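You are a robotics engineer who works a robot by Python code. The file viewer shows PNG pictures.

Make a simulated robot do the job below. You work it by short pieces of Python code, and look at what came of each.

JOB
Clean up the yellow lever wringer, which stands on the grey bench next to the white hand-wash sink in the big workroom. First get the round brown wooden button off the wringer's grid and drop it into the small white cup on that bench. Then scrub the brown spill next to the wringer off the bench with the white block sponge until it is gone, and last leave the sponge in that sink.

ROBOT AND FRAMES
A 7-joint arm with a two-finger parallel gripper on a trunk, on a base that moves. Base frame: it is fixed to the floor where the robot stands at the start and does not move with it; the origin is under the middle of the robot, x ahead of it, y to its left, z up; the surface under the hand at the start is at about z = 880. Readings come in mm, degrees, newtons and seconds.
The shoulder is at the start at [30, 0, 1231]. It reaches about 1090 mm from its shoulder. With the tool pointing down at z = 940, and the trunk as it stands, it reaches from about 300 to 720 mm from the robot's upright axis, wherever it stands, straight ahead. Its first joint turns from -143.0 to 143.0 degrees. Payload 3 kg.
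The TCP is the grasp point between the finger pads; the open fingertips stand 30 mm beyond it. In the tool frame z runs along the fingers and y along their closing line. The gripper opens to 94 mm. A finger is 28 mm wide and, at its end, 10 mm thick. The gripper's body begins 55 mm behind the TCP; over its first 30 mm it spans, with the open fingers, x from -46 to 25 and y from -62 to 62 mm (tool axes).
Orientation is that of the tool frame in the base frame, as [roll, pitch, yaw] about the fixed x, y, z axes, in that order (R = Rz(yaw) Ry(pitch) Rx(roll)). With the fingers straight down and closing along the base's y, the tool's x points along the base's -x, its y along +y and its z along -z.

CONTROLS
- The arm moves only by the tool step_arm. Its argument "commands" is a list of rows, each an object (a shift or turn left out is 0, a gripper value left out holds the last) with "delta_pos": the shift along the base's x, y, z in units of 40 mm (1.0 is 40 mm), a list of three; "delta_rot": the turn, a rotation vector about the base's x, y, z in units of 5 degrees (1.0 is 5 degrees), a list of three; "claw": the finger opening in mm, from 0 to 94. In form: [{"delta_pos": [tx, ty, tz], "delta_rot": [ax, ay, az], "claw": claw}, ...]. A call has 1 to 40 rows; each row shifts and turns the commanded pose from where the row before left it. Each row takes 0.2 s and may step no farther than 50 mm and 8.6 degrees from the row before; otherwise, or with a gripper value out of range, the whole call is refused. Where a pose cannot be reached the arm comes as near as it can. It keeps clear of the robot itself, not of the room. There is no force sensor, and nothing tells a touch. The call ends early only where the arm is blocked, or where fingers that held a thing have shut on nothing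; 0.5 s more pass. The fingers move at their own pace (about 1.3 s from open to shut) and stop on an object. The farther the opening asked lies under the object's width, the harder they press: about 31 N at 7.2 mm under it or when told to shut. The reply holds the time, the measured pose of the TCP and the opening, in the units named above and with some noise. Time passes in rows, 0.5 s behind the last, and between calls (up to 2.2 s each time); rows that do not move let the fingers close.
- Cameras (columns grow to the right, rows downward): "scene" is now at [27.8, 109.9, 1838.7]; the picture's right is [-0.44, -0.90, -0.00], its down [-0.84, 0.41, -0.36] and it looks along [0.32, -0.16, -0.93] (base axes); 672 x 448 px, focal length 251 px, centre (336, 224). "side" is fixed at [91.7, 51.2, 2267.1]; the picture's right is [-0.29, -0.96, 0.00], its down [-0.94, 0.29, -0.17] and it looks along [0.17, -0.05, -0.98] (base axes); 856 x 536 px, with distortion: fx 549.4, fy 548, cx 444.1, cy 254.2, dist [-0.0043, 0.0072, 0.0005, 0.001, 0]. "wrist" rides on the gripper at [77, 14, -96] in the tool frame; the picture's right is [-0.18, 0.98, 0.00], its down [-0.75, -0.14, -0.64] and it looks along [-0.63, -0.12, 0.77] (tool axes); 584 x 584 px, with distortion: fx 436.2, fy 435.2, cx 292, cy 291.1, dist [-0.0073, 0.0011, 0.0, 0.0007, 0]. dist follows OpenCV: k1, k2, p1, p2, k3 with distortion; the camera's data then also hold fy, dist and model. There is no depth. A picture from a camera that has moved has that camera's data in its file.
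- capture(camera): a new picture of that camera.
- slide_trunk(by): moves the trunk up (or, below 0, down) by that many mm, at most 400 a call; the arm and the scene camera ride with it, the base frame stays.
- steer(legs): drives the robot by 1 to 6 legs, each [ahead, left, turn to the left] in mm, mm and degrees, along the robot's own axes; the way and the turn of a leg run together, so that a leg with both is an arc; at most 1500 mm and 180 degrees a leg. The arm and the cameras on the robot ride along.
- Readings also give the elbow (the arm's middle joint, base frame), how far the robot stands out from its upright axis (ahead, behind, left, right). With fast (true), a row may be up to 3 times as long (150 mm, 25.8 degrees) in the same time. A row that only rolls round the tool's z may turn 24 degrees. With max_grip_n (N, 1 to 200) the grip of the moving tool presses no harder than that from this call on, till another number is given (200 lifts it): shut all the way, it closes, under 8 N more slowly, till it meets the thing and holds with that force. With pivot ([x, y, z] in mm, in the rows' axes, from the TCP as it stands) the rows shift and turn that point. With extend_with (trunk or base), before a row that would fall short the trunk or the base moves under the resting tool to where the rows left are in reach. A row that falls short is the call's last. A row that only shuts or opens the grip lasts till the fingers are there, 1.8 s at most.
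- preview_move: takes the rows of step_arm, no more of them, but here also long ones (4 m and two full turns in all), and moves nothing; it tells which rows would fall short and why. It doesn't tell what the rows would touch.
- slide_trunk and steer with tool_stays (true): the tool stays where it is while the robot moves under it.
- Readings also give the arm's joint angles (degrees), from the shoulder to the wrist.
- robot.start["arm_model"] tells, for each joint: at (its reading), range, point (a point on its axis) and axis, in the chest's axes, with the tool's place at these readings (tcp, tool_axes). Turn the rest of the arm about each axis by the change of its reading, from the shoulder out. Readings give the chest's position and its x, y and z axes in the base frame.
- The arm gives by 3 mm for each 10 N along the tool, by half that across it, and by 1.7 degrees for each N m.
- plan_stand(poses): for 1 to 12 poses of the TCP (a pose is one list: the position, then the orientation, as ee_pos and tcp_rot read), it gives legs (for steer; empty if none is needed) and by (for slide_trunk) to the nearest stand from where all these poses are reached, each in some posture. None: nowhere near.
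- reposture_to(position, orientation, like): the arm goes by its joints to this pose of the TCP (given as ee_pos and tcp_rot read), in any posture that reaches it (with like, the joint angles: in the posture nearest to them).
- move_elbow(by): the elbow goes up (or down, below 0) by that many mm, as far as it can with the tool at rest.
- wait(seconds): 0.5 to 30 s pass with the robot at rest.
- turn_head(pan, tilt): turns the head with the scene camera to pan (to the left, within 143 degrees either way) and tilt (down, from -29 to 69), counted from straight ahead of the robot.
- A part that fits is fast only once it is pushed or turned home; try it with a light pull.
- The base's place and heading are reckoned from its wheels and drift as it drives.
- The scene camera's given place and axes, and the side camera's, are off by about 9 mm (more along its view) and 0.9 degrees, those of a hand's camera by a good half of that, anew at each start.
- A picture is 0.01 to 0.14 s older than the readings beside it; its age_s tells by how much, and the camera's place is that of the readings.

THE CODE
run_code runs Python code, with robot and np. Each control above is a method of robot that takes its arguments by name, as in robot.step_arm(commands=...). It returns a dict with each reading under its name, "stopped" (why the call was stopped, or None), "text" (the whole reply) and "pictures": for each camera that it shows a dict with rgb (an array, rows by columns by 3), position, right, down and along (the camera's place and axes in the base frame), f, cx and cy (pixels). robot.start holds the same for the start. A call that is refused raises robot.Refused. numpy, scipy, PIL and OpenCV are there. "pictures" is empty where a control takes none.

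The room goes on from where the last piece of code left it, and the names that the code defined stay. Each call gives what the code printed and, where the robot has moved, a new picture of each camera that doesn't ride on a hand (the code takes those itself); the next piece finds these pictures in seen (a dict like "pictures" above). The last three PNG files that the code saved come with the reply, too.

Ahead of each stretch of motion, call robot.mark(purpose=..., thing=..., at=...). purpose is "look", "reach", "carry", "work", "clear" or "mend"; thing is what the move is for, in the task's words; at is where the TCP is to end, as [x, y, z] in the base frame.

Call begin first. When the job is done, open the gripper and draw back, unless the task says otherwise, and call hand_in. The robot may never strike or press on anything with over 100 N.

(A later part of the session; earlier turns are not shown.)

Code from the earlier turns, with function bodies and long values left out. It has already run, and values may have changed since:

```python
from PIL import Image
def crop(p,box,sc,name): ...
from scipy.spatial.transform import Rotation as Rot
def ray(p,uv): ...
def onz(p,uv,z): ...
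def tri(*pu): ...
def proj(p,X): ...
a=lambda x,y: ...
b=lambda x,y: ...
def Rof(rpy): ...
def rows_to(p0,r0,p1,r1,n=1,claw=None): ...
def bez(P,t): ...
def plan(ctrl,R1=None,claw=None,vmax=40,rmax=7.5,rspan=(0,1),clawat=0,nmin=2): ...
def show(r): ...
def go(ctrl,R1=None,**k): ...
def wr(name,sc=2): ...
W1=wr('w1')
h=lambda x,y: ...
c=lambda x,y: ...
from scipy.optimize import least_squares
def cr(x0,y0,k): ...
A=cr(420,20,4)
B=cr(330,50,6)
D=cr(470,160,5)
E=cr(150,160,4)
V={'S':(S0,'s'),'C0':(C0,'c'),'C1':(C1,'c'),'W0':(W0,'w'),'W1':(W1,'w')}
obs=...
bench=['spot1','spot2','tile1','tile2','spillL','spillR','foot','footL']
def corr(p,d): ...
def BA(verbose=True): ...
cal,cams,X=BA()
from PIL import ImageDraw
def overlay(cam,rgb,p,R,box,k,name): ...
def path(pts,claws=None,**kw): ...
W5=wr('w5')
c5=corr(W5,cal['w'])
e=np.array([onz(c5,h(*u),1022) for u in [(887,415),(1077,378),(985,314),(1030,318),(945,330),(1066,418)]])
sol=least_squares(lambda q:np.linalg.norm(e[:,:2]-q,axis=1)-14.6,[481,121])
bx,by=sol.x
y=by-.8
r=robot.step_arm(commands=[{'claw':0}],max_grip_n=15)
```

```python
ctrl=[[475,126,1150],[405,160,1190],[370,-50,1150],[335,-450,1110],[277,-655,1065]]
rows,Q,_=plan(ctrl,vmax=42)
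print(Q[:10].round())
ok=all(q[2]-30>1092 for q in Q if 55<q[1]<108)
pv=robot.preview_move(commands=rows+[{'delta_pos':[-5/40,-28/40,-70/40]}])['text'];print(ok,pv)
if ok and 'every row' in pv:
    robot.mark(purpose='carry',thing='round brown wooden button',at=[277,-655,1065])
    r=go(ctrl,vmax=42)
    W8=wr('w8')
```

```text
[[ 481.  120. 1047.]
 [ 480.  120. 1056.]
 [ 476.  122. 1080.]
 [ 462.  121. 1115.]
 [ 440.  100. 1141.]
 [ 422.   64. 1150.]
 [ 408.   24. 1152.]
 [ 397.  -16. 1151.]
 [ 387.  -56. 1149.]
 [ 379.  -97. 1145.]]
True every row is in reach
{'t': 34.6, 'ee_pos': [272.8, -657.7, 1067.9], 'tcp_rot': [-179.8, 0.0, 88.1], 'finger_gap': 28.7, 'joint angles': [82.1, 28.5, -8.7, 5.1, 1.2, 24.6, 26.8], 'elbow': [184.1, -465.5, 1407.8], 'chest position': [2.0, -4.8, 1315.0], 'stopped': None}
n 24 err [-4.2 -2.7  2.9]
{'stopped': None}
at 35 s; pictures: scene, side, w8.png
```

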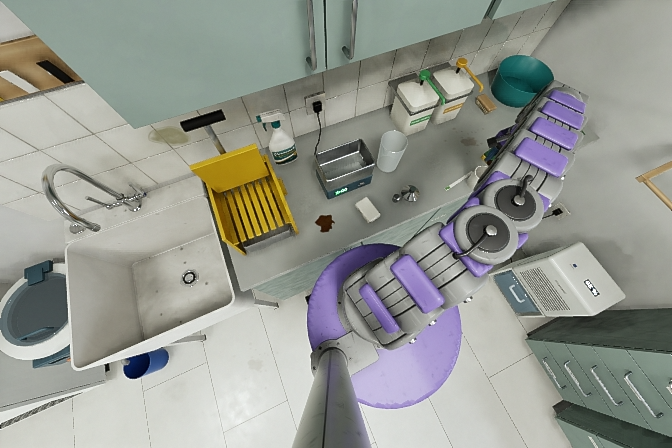

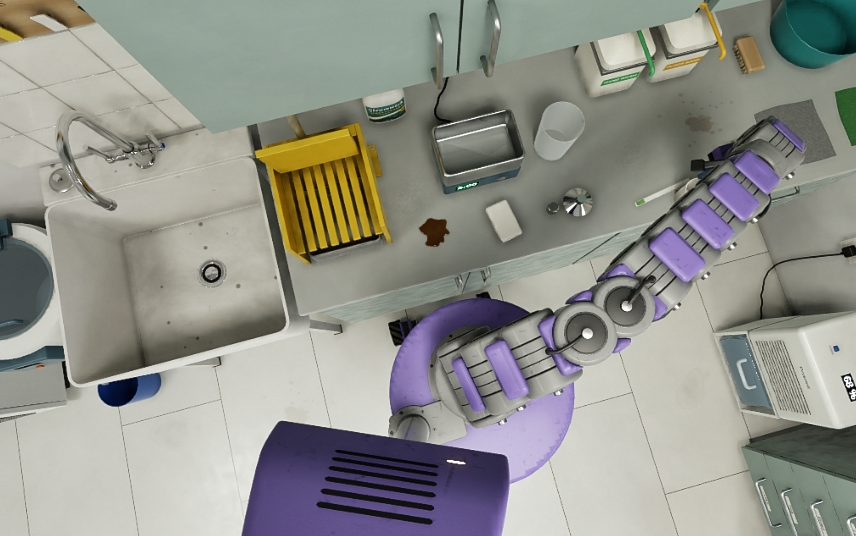

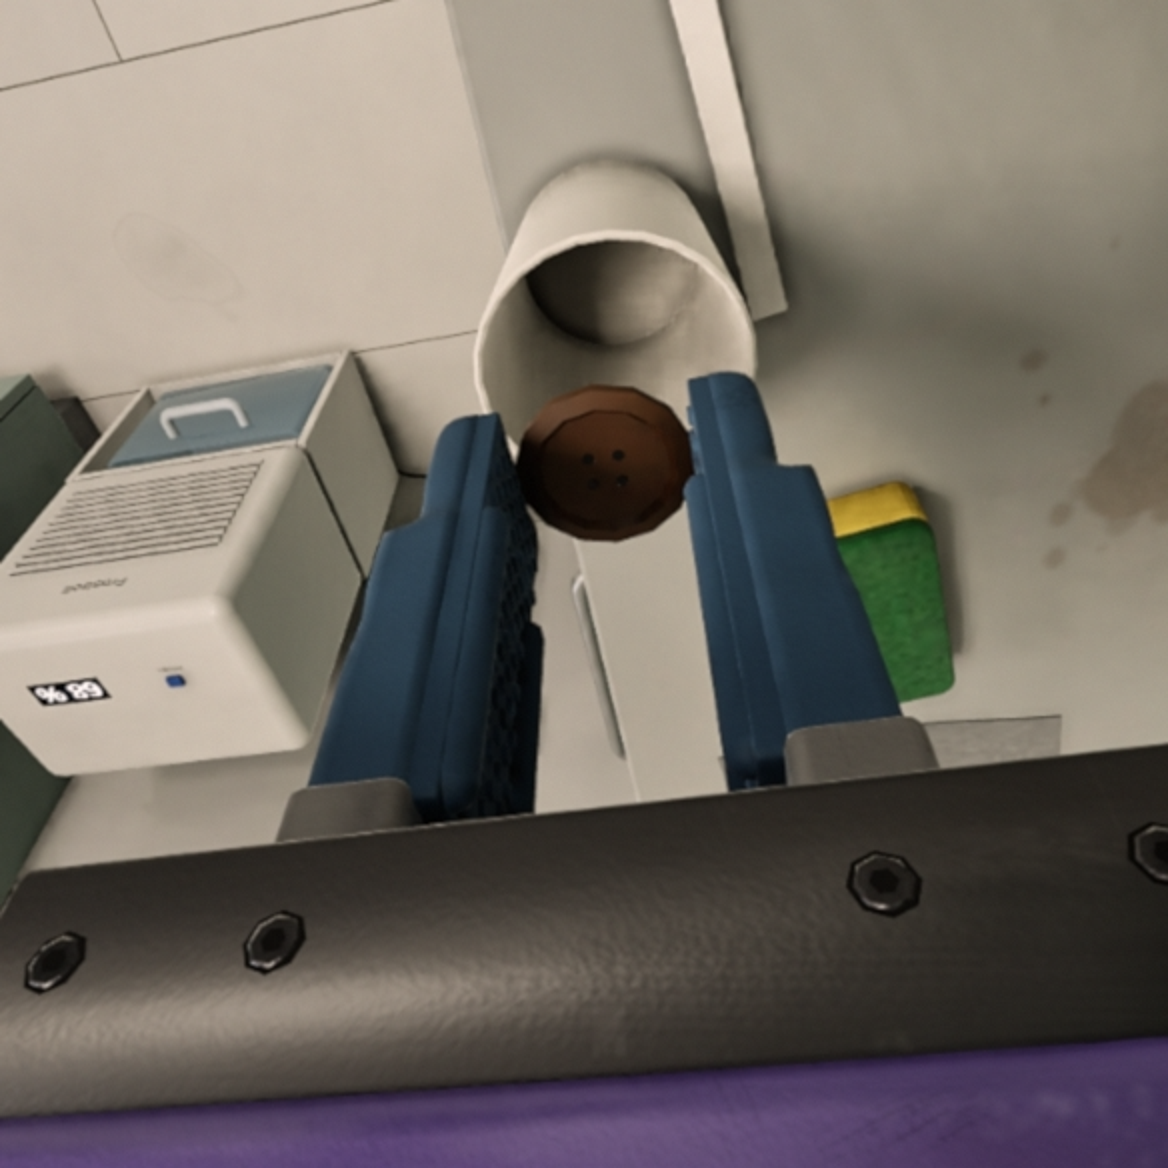

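```python
V['W8']=(W8,'w')
obs['spot3']={'S':A(1080,503),'C1':B(826,625),'W8':h(1033,360)}
obs['spot4']={'S':A(1169,450),'W8':h(1061,513)}
obs['spot5']={'S':A(1202,440),'C1':B(912,564),'W8':h(1055,557)}
obs['cloth']={'S':A(1337,378),'C1':B(1011,505),'W8':h(1061,717)}
bench+=['spot3','spot4','spot5']
cal,cams,X=BA(False);print(cal,{k:X[k].round(1) for k in ('spot3','cup','sp1','sp2','sp3','sp4','slat6r')})
rim=[(475,360),(483,315),(508,273),(560,241),(608,230),(660,237),(710,263),(745,305),(756,350),(482,410)]
rimS=[D(1077,152),D(1143,88),D(1224,165),D(1160,227)]
def f(q):
    return [np.linalg.norm(onz(cams['W8'],h(*u),q[2])[:2]-q[:2])-q[3] for u in rim]+[(np.linalg.norm(onz(cams['S'],u,q[2])[:2]-q[:2])-q[3])*.5 for u in rimS]+[np.linalg.norm(onz(cams['W8'],h(*u),X['spot3'][2])[:2]-q[:2])-q[4] for u in [(608,160),(560,173),(660,170),(688,197),(533,202)]]
sol=least_squares(f,[272,-675,955,35,32]);print(sol.x.round(1),sol.fun.round(1))
cup=sol.x
```

```text
{'s': array([ 2.8861401 ,  1.00869107, 12.43222489,  0.01766307,  0.5278976 ,
        0.28960209]), 'c': array([ 3.59313093, -8.93215535, 31.18217078, -0.08950033,  0.54254423,
       -0.03769791]), 'w': array([-2.35807453, -3.17785427, -0.5527675 , -0.30736434, -0.34650649,
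        0.12221182])} {'spot3': array([ 406.5, -742.8,  883.1]), 'cup': array([ 272.1, -678.3,  957.7]), 'sp1': array([ 409. , -228.2,  900.4]), 'sp2': array([ 400.5, -171.6,  898.9]), 'sp3': array([ 310.4, -185.4,  901.7]), 'sp4': array([ 318.4, -239.5,  903.2]), 'slat6r': array([ 393.4,  117.6, 1016.9])}
[ 271.8 -679.   958.3   35.6   31.2] [-0.3 -0.   0.4 -0.2 -0.2 -0.4 -0.3  0.2  0.1  0.5  0.8 -0.3 -0.3  0.2
 -0.1  0.3  0.5 -0.1 -0.6]
at 35 s; pictures: none, as the robot has not moved
```

```python
robot.mark(purpose='carry',thing='round brown wooden button',at=[272,-679,994])
r=go([[276,-676,1030],[276,-676.5,991]],vmax=25)
e=np.array(r['ee_pos'])-[cup[0],cup[1],994];print(e)
if np.linalg.norm(e[:2])<5 and r['finger_gap']>25:
    W9=wr('w9')
    c9=corr(W9,cal['w'])
    im=Image.open('w9.png');d=ImageDraw.Draw(im)
    d.line([tuple(u) for u in proj(c9,[[cup[0]+35.6*np.cos(t),cup[1]+35.6*np.sin(t),cup[2]] for t in np.linspace(0,6.29,40)])*2],fill='red');im.save('w9.png')
```

```text
{'t': 36.5, 'ee_pos': [273.9, -677.8, 994.0], 'tcp_rot': [-179.8, 0.0, 88.1], 'finger_gap': 28.7, 'joint angles': [74.1, 34.1, -2.7, -0.7, -1.4, 26.8, 23.3], 'elbow': [196.1, -474.2, 1314.3], 'chest position': [1.9, -5.1, 1314.8], 'stopped': None}
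n 6 err [-2.1 -1.3  3. ]
[2.12966642 1.22831266 0.        ]
{'stopped': None}
at 37 s; pictures: scene, side, w9.png
```

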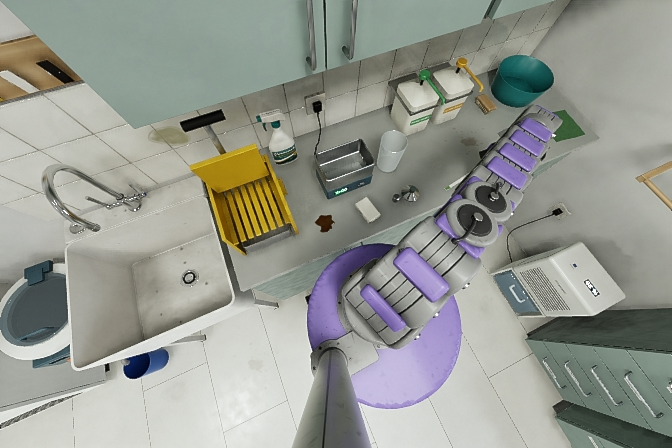

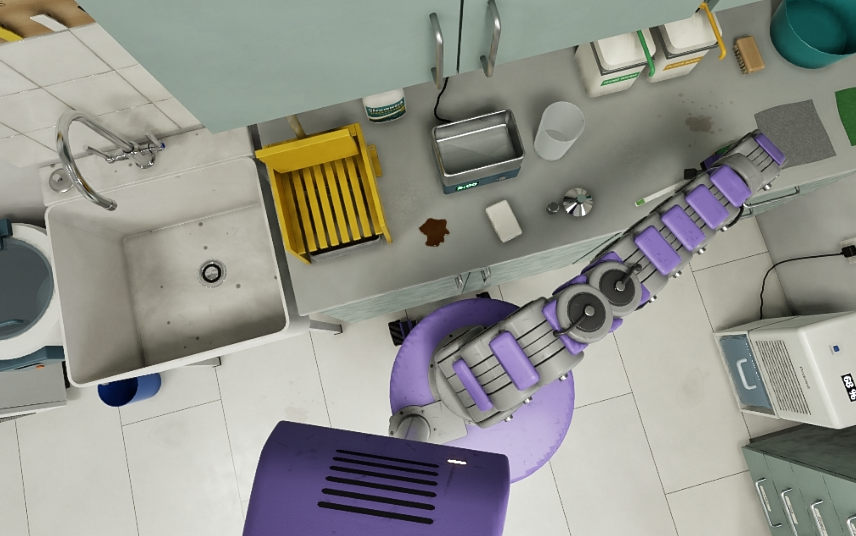

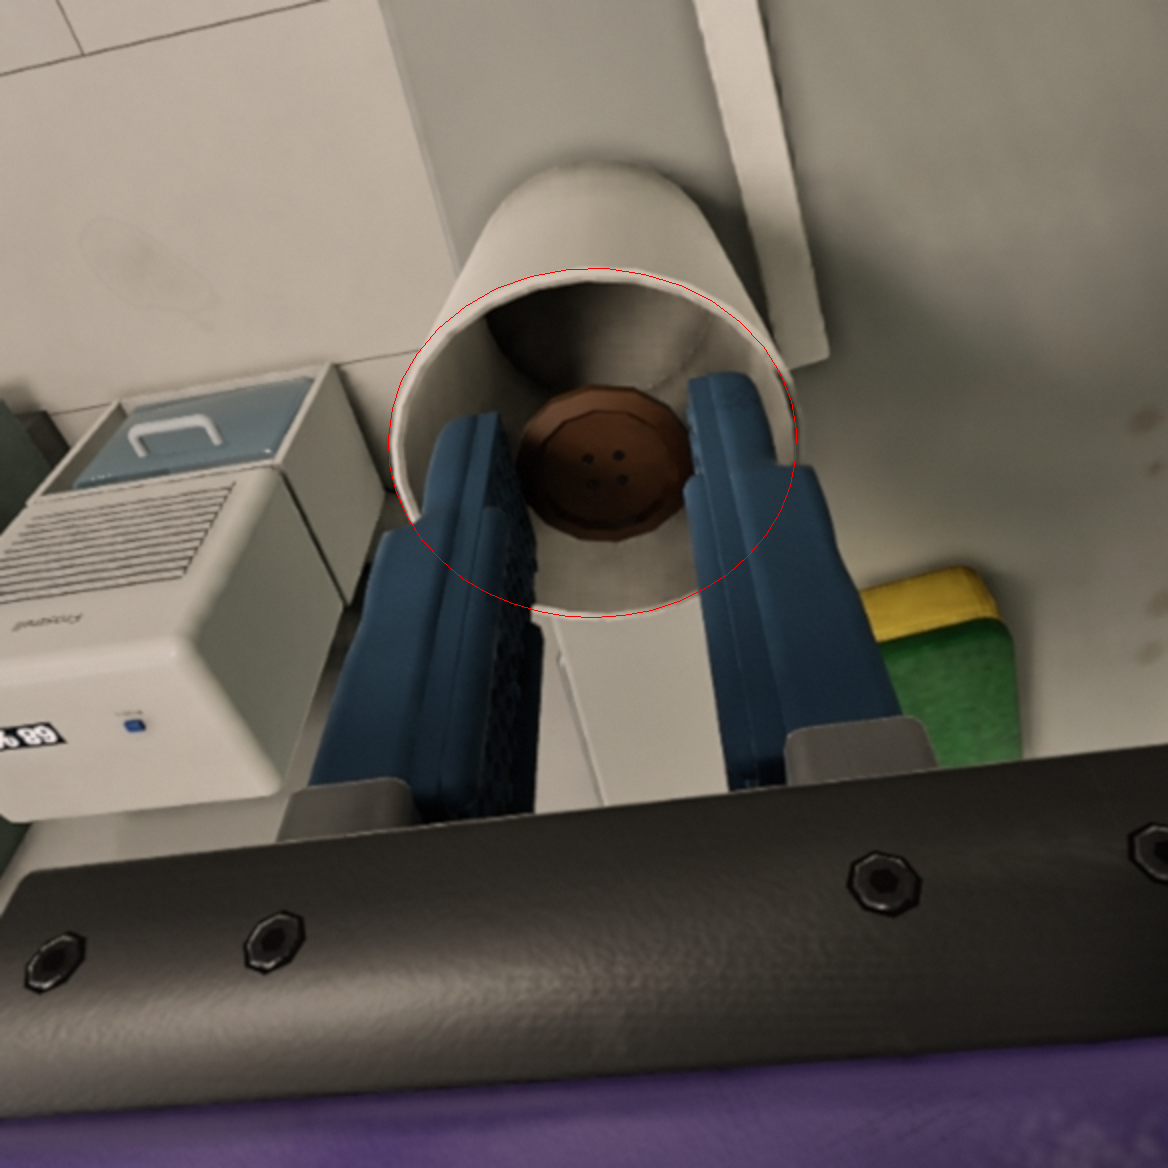

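```python
robot.mark(purpose='clear',thing='round brown wooden button',at=[274,-678,994])
r=robot.step_arm(commands=[{'claw':44}]);show(r)
W10=wr('w10')
S2=robot.capture(camera='side')['pictures']['side']
crop(S2,(380,170,620,280),5,'a.png')
C2=robot.capture(camera='scene')['pictures']['scene']
crop(C2,(290,170,440,250),8,'b.png')
```

```text
{'t': 37.2, 'ee_pos': [273.9, -677.6, 994.0], 'tcp_rot': [-179.7, -0.1, 88.1], 'finger_gap': 43.8, 'joint angles': [74.1, 34.1, -2.7, -0.7, -1.5, 26.8, 23.3], 'elbow': [196.1, -474.2, 1314.3], 'chest position': [2.1, -5.1, 1314.8], 'stopped': None}
{'stopped': None}
at 38 s; pictures: scene, side, w10.png, a.png, b.png
```

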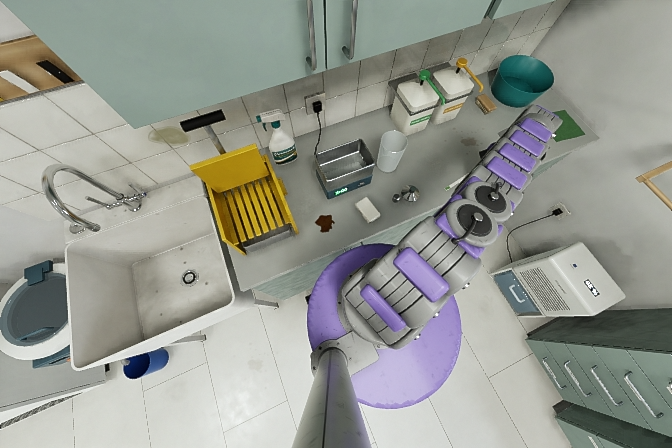

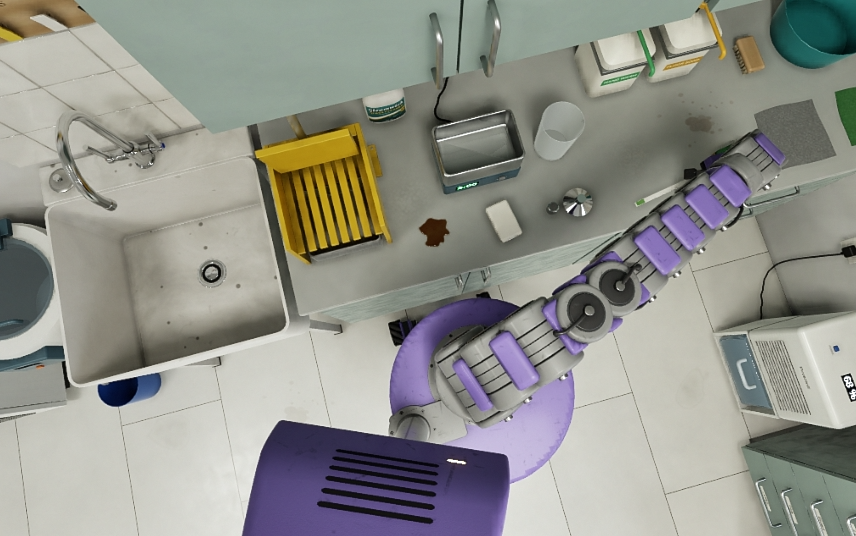

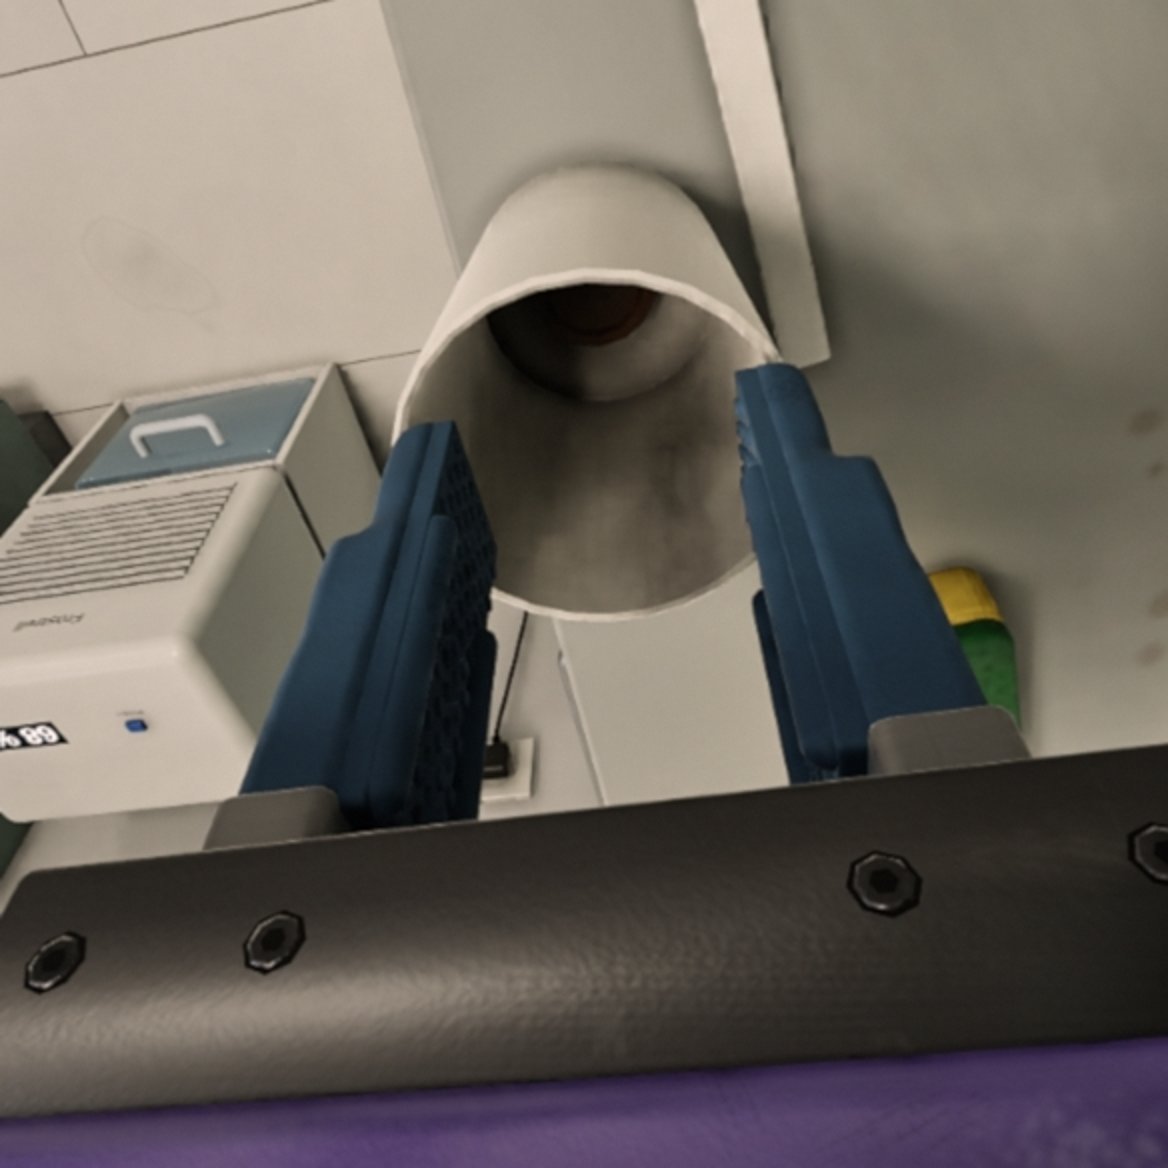

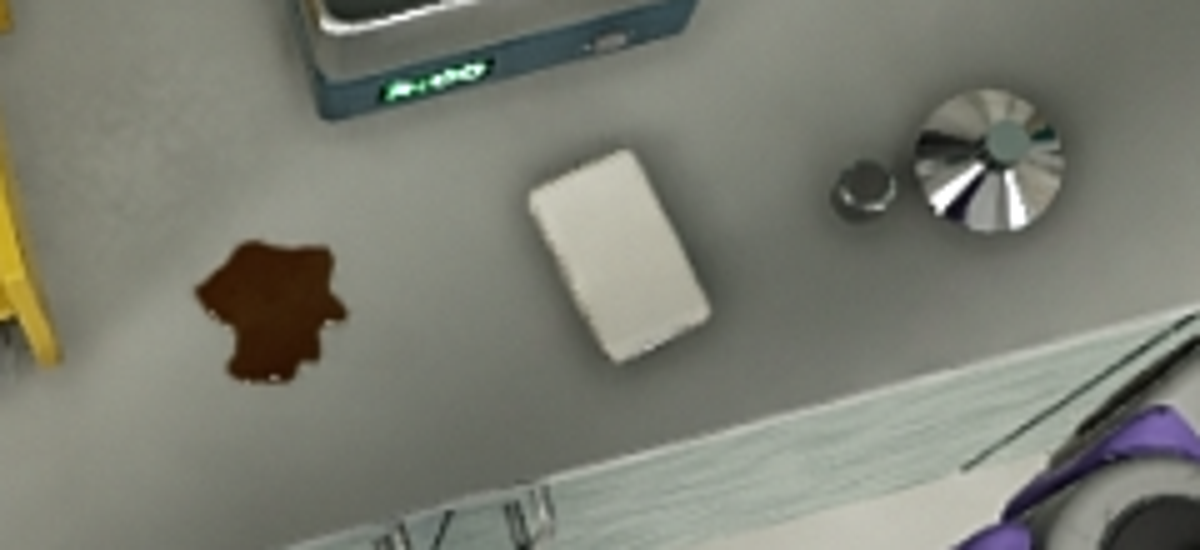

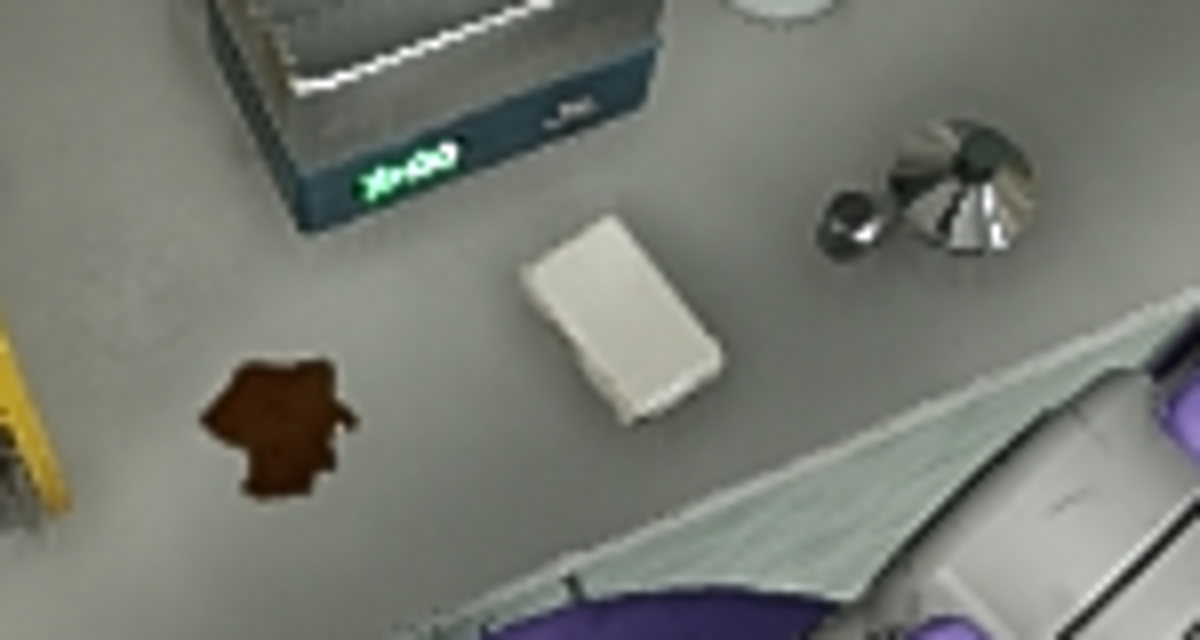

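```python
H=cr(380,170,5)
print('spill',[onz(cams['S'],H(*u),883).round()[:2].tolist() for u in [(195,292),(245,240),(332,247),(347,316),(320,360),(290,382),(230,376)]])
print('bath',[onz(cams['S'],H(*u),885).round()[:2].tolist() for u in [(320,118),(685,33)]],'foot',onz(cams['S'],H(62,360),883).round(),'edge',onz(cams['S'],H(300,545),883).round())
ctrl=[[278,-672,1075],[320,-430,1065],[352,-215,1060],[355,-206,995]];R1=Rof([180,0,188])
rows,Q,_=plan(ctrl,R1,claw=84,rspan=(0.04,0.97),clawat=.25)
ex=[{'delta_pos':[4/40,0,-78/40]},{'delta_pos':[26/40,110/40,0]},{'delta_pos':[0,100/40,0]}]
pv=robot.preview_move(commands=rows+ex)['text'];print(pv)
if 'every row' in pv:
    robot.mark(purpose='reach',thing='white block sponge',at=[355,-206,995])
    r=go(ctrl,R1,claw=84,rspan=(0.04,0.97),clawat=.25)
    W11=wr('w11')
```

```text
spill [[406.0, 6.0], [424.0, -27.0], [408.0, -68.0], [371.0, -65.0], [353.0, -45.0], [347.0, -27.0], [359.0, 1.0]]
bath [[474.0, -83.0], [462.0, -278.0]] foot [392.  81. 883.] edge [265.  -7. 883.]
every row is in reach
{'t': 44.4, 'ee_pos': [352.4, -206.0, 998.4], 'tcp_rot': [-179.8, -0.3, -172.0], 'finger_gap': 83.9, 'joint angles': [32.3, 18.5, 0.3, 32.0, 10.4, -1.1, -51.2], 'elbow': [360.2, -211.8, 1459.7], 'chest position': [1.9, -1.4, 1314.0], 'stopped': None}
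n 17 err [-2.6  0.   3.4]
{'stopped': None}
at 45 s; pictures: scene, side, w11.png
```

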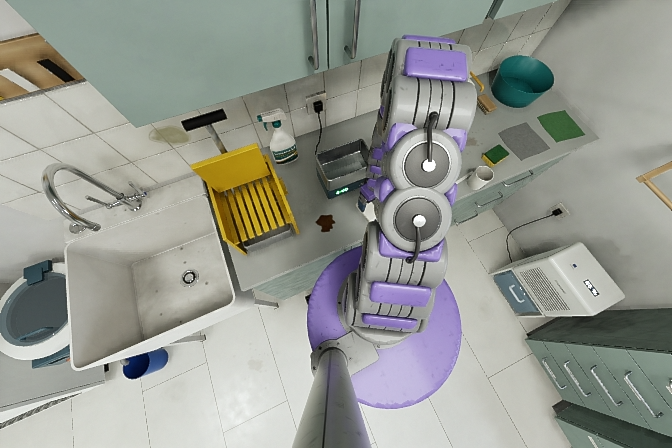

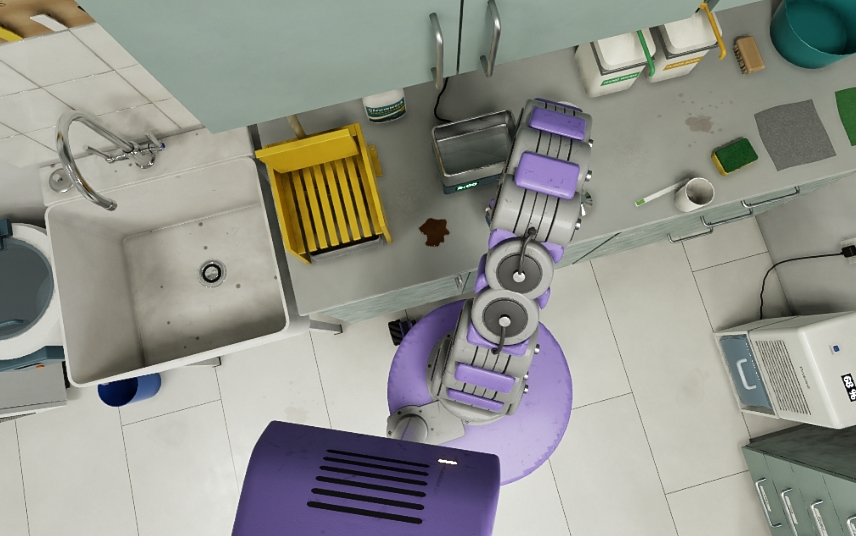

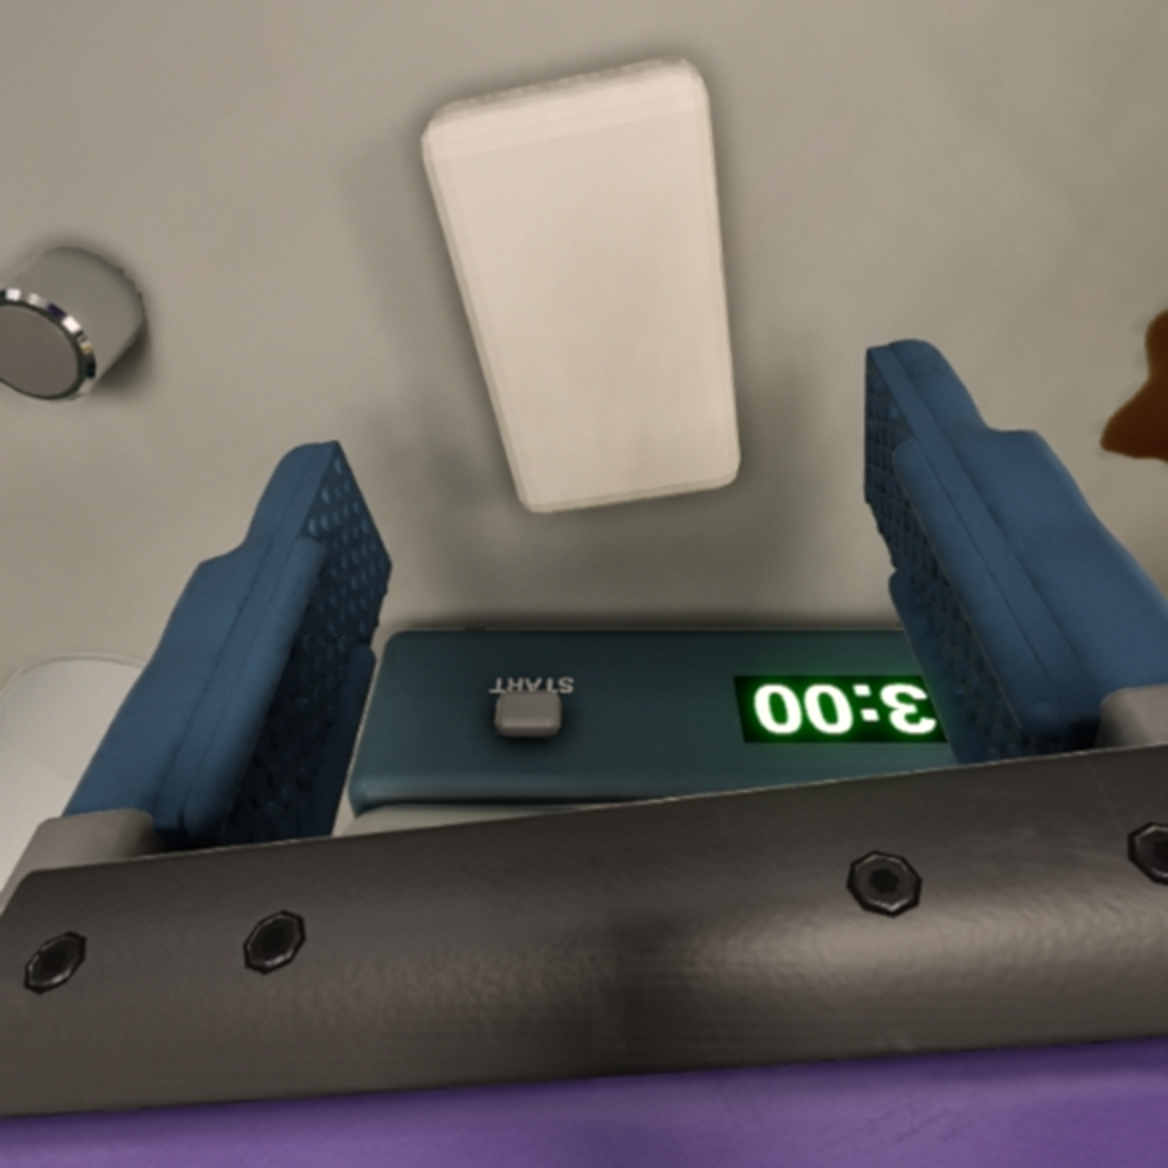

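```python
V['W11']=(W11,'w')
obs['spillR']['W11']=h(1101,442);obs['usbtn']['W11']=h(528,711)
obs['disp']={'W11':h(735,675),'W0':h(1083,67)}
obs['disp2']={'W11':h(744,743),'W0':h(1097,88)}
cal,cams,X=BA(False);print({k:X[k].round(1) for k in ('spillR','usbtn','disp','slat6r')},cal['w'].round(2))
zb=X['spillR'][2]
ed=[('W11',h(432,185),1,-1,1),('W11',h(515,490),1,-1,1),('W11',h(712,130),1,1,1),('W11',h(739,460),1,1,1),('W11',h(560,511),0,1,1),('W11',h(720,487),0,1,1),('W11',h(470,97),0,-1,0),('W11',h(650,60),0,-1,0),
('W1',E(400,775),1,1,0),('W1',E(630,715),1,1,0),('W1',E(460,921),1,-1,1),('W1',E(690,873),1,-1,1),('W1',E(380,842),0,-1,1),('W1',E(428,912),0,-1,1)]
def f(q):
    o=[];Rz=Rot.from_euler('z',-q[2],degrees=True)
    for v,u,ax,sg,top in ed:
        P=Rz.apply(onz(cams[v],u,q[5] if top else q[6])-[q[0],q[1],0]);o.append(P[ax]-sg*q[3+ax]/2)
    return o+[(q[6]-zb-1)/2]
sol=least_squares(f,[360,-206,8,92,56,903,884]);print(sol.x.round(1),sol.fun.round(1));sp=sol.x
crop(W11,(200,15,380,110),6,'a.png');crop(W1,(230,325,340,400),10,'b.png')
```

```text
{'spillR': array([398.7, -71.6, 889.5]), 'usbtn': array([ 458.1, -229.4,  928. ]), 'disp': array([ 462. , -168.9,  912.2]), 'slat6r': array([ 394.3,  118.9, 1018.6])} [-2.96 -3.5  -1.71 -0.33 -0.16  0.15]
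[ 357.4 -206.1    7.4   96.5   60.6  900.9  887. ] [ 1.6  1.5 -0.2  0.2  0.2 -0.2 -2.6 -2.7 -0.6  0.6 -0.6 -2.5  2.6  2.7
 -1.7]
at 45 s; pictures: a.png, b.png
```

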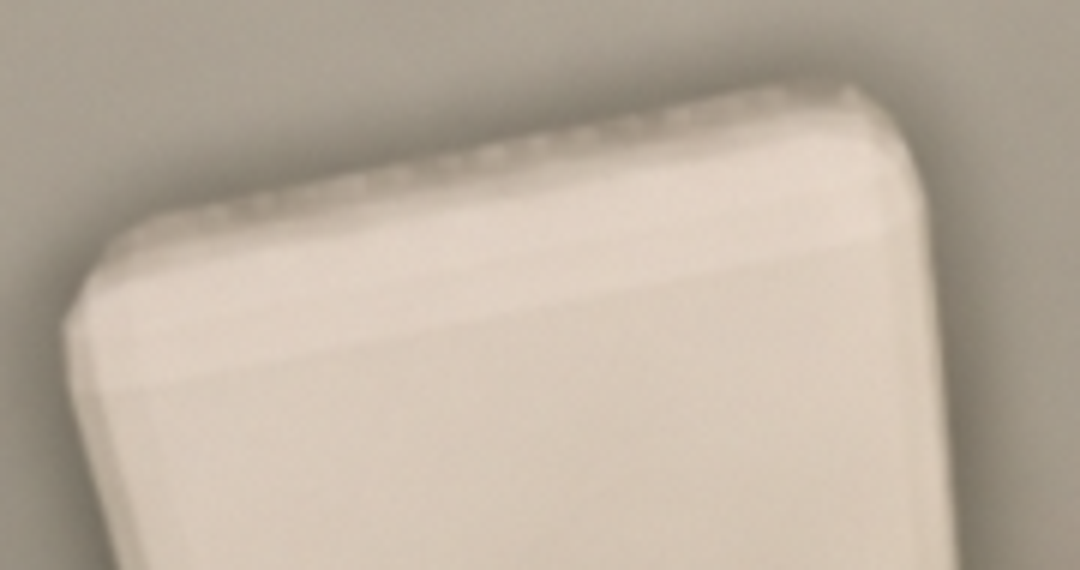

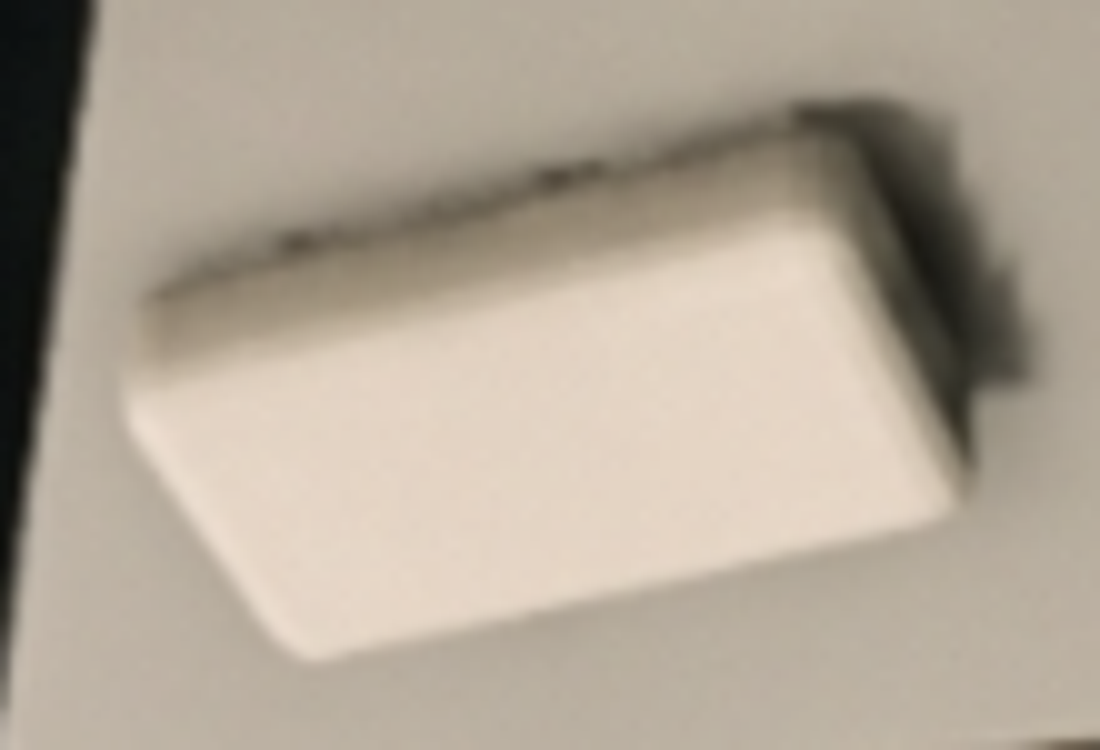

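```python
del obs['spillR']['W11']
I_=cr(290,170,8)
obs['spillB']={'W11':h(1101,442),'S':H(332,247),'C0':b(760,524)};bench+=['spillB']
cal,cams,X=BA(False);print({k:X[k].round(1) for k in ('spillR','spillB','usbtn','disp','disp2','slat6r')},cal['w'].round(2))
print({v:(proj(cams[v],X['spillB'])[0]-u).round(1) for v,u in obs['spillB'].items()})
zb=X['spillB'][2]
sol=least_squares(f,[360,-206,8,92,56,903,884]);print(sol.x.round(1),sol.fun.round(1));sp=sol.x
# bath's front face is vertical: its foot line gives the bench height
o,v=ray(cams['W11'],h(725,630));print('bath foot',o+v*(X['disp'][0]+.5-o[0])/v[0])
```

```text
{'spillR': array([371.3, -64.5, 882.9]), 'spillB': array([405.6, -68. , 882.8]), 'usbtn': array([ 457.6, -230.1,  929.2]), 'disp': array([ 462. , -170. ,  913.4]), 'disp2': array([ 467.3, -170.3,  934.6]), 'slat6r': array([ 393.3,  117.6, 1016.4])} [-2.52 -3.1  -0.58 -0.25 -0.32  0.24]
{'W11': array([-0.1,  0.3]), 'S': array([0. , 0.6]), 'C0': array([-0. ,  0.1])}
[ 358.2 -206.3    7.2   97.4   59.3  900.9  884.8] [ 0.8  0.6  0.2  0.5  0.2 -0.2 -1.2 -1.3 -1.   0.3  0.2 -1.6  1.2  1.3
  0.5]
bath foot [ 462.52855538 -170.50258472  893.26395192]
at 45 s; pictures: none, as the robot has not moved
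```

```python
robot.mark(purpose='reach',thing='white block sponge',at=[358,-206,921])
r=go([[361,-206.3,960],[361,-206.3,917.6]],Rof([180,0,187.3]),vmax=22)
W12=wr('w12')
```

```text
{'t': 46.4, 'ee_pos': [358.2, -205.6, 918.7], 'tcp_rot': [-179.8, -0.1, -172.6], 'finger_gap': 83.9, 'joint angles': [31.2, 23.1, 1.6, 29.7, 9.1, -2.8, -50.6], 'elbow': [375.2, -223.0, 1380.5], 'chest position': [2.1, -1.7, 1314.0], 'stopped': None}
n 6 err [-2.8  0.7  1.1]
{'stopped': None}
at 47 s; pictures: scene, side, w12.png
```

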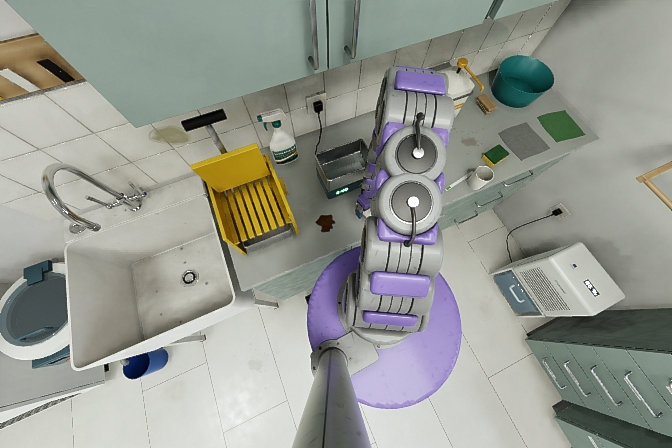

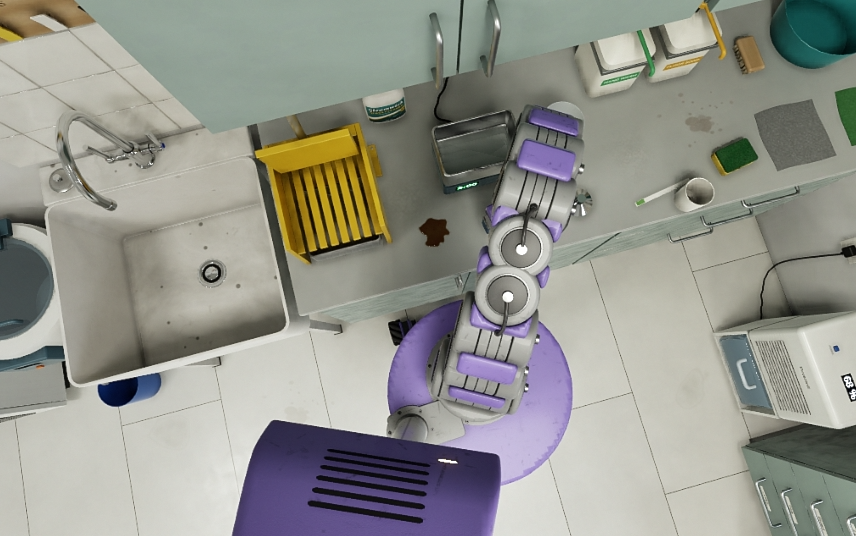

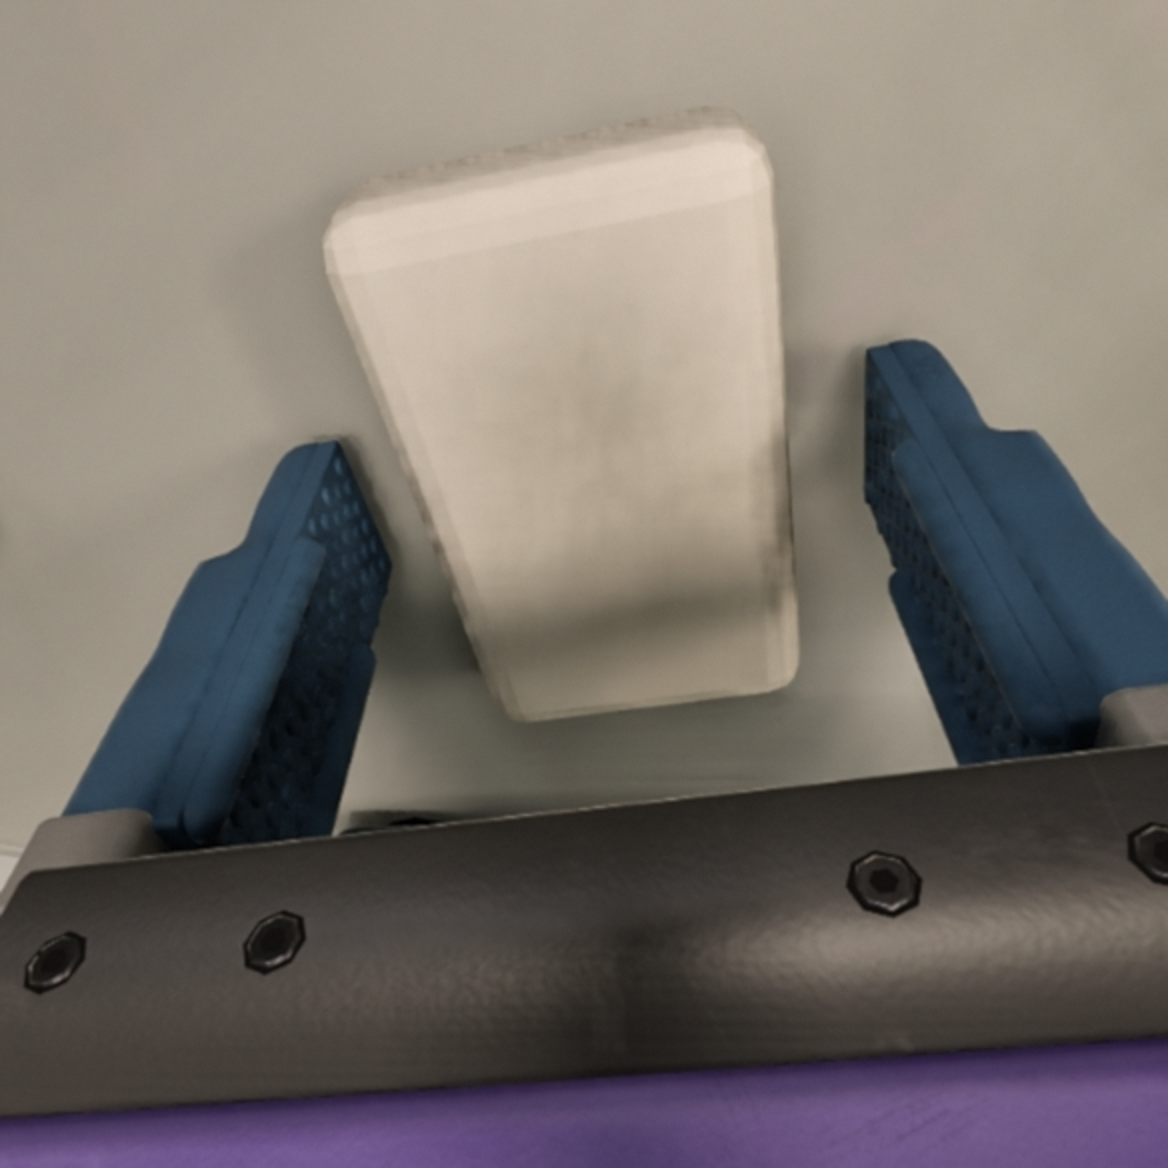

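```python
p=[361,-207,919.6]
r=path([p]*5,{0:0},max_grip_n=30)
W13=wr('w13')
```

```text
{'t': 50.7, 'ee_pos': [360.2, -207.3, 925.0], 'tcp_rot': [-180.0, -0.1, -172.6], 'finger_gap': 15.3, 'joint angles': [31.3, 22.9, 1.5, 29.7, 9.1, -2.5, -50.5], 'elbow': [376.9, -223.7, 1385.0], 'chest position': [1.4, -1.4, 1314.1], 'stopped': None}
err [-0.8 -0.3  5.4]
{'stopped': None}
at 51 s; pictures: scene, side, w13.png
```

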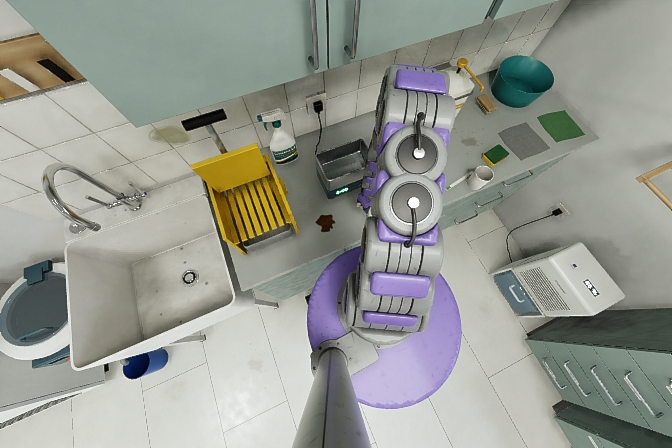

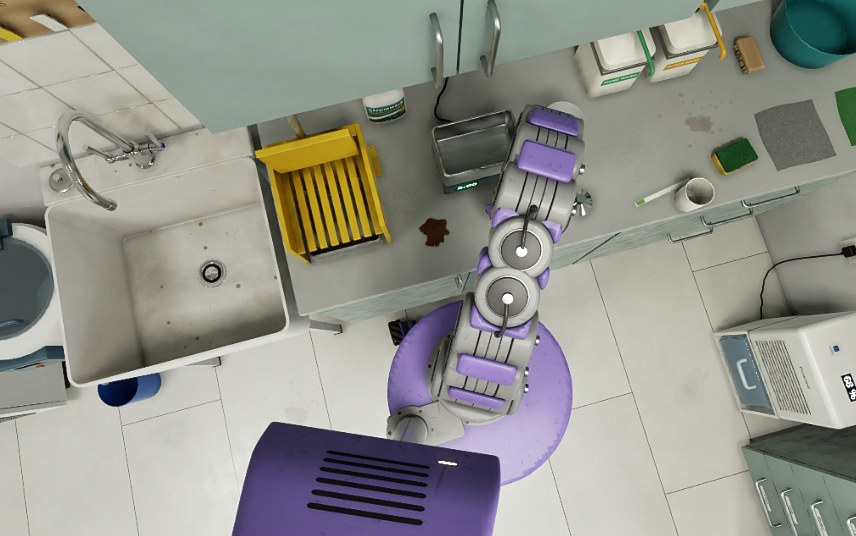

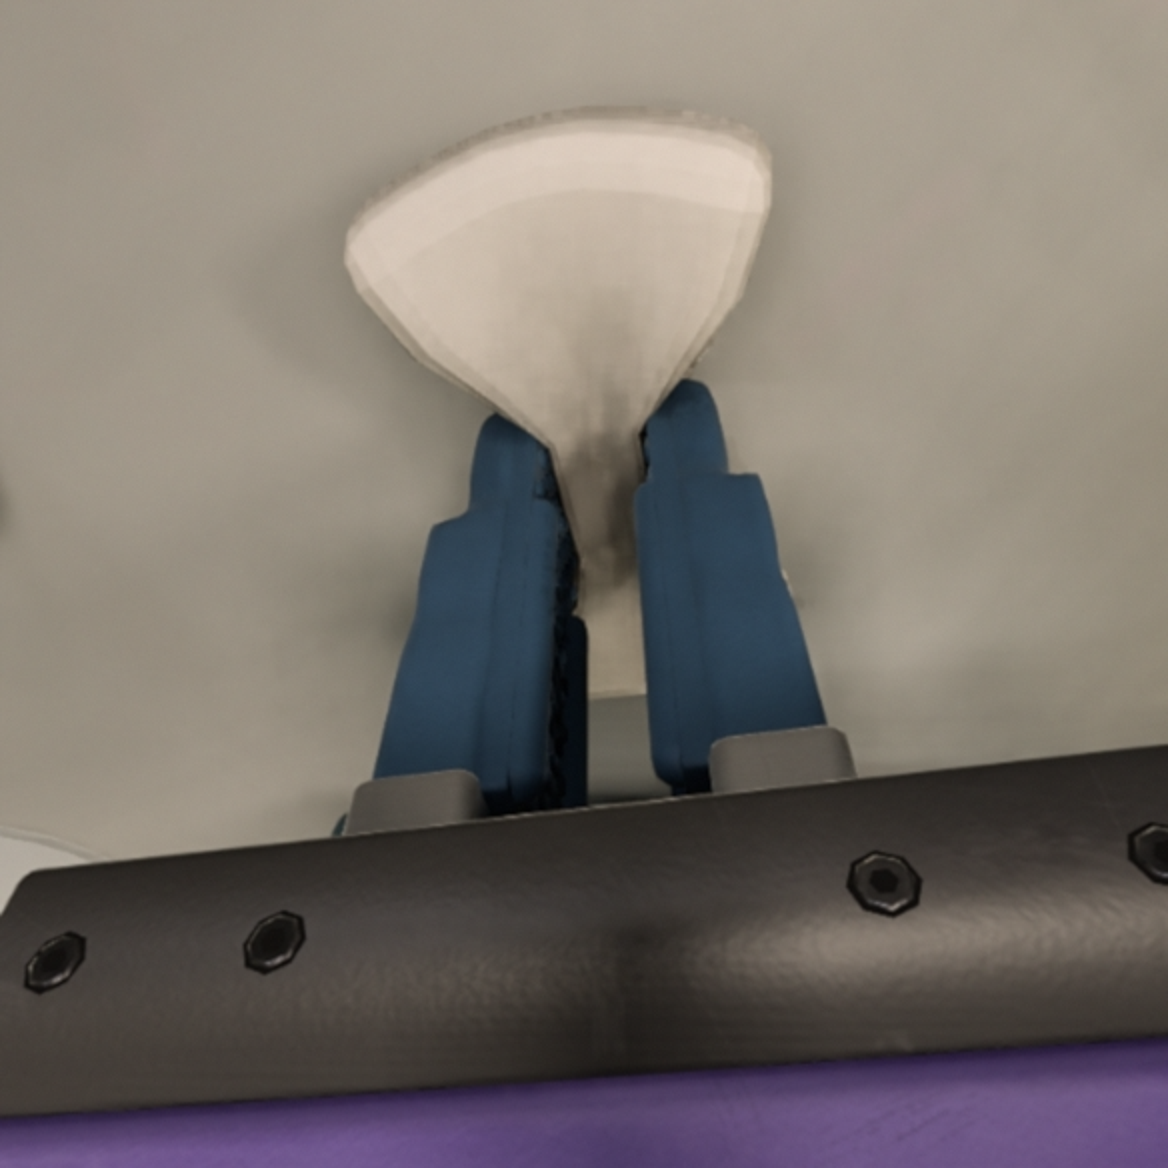

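```python
robot.mark(purpose='carry',thing='white block sponge',at=[386,-82,920])
r=go([[362,-204,960],[387,-90,960],[388,-82,916]],Rof([180,0,181]),vmax=25)
W14=wr('w14')
```

```text
{'t': 53.2, 'ee_pos': [387.6, -83.2, 921.8], 'tcp_rot': [-179.7, -0.2, -179.4], 'finger_gap': 2.6, 'joint angles': [10.4, 22.8, 5.1, 30.9, 18.6, -4.3, -38.8], 'elbow': [424.0, -104.5, 1381.1], 'chest position': [1.7, -2.2, 1315.0], 'stopped': None}
n 9 err [-0.4 -1.2  5.8]
{'stopped': None}
at 53 s; pictures: scene, side, w14.png
```

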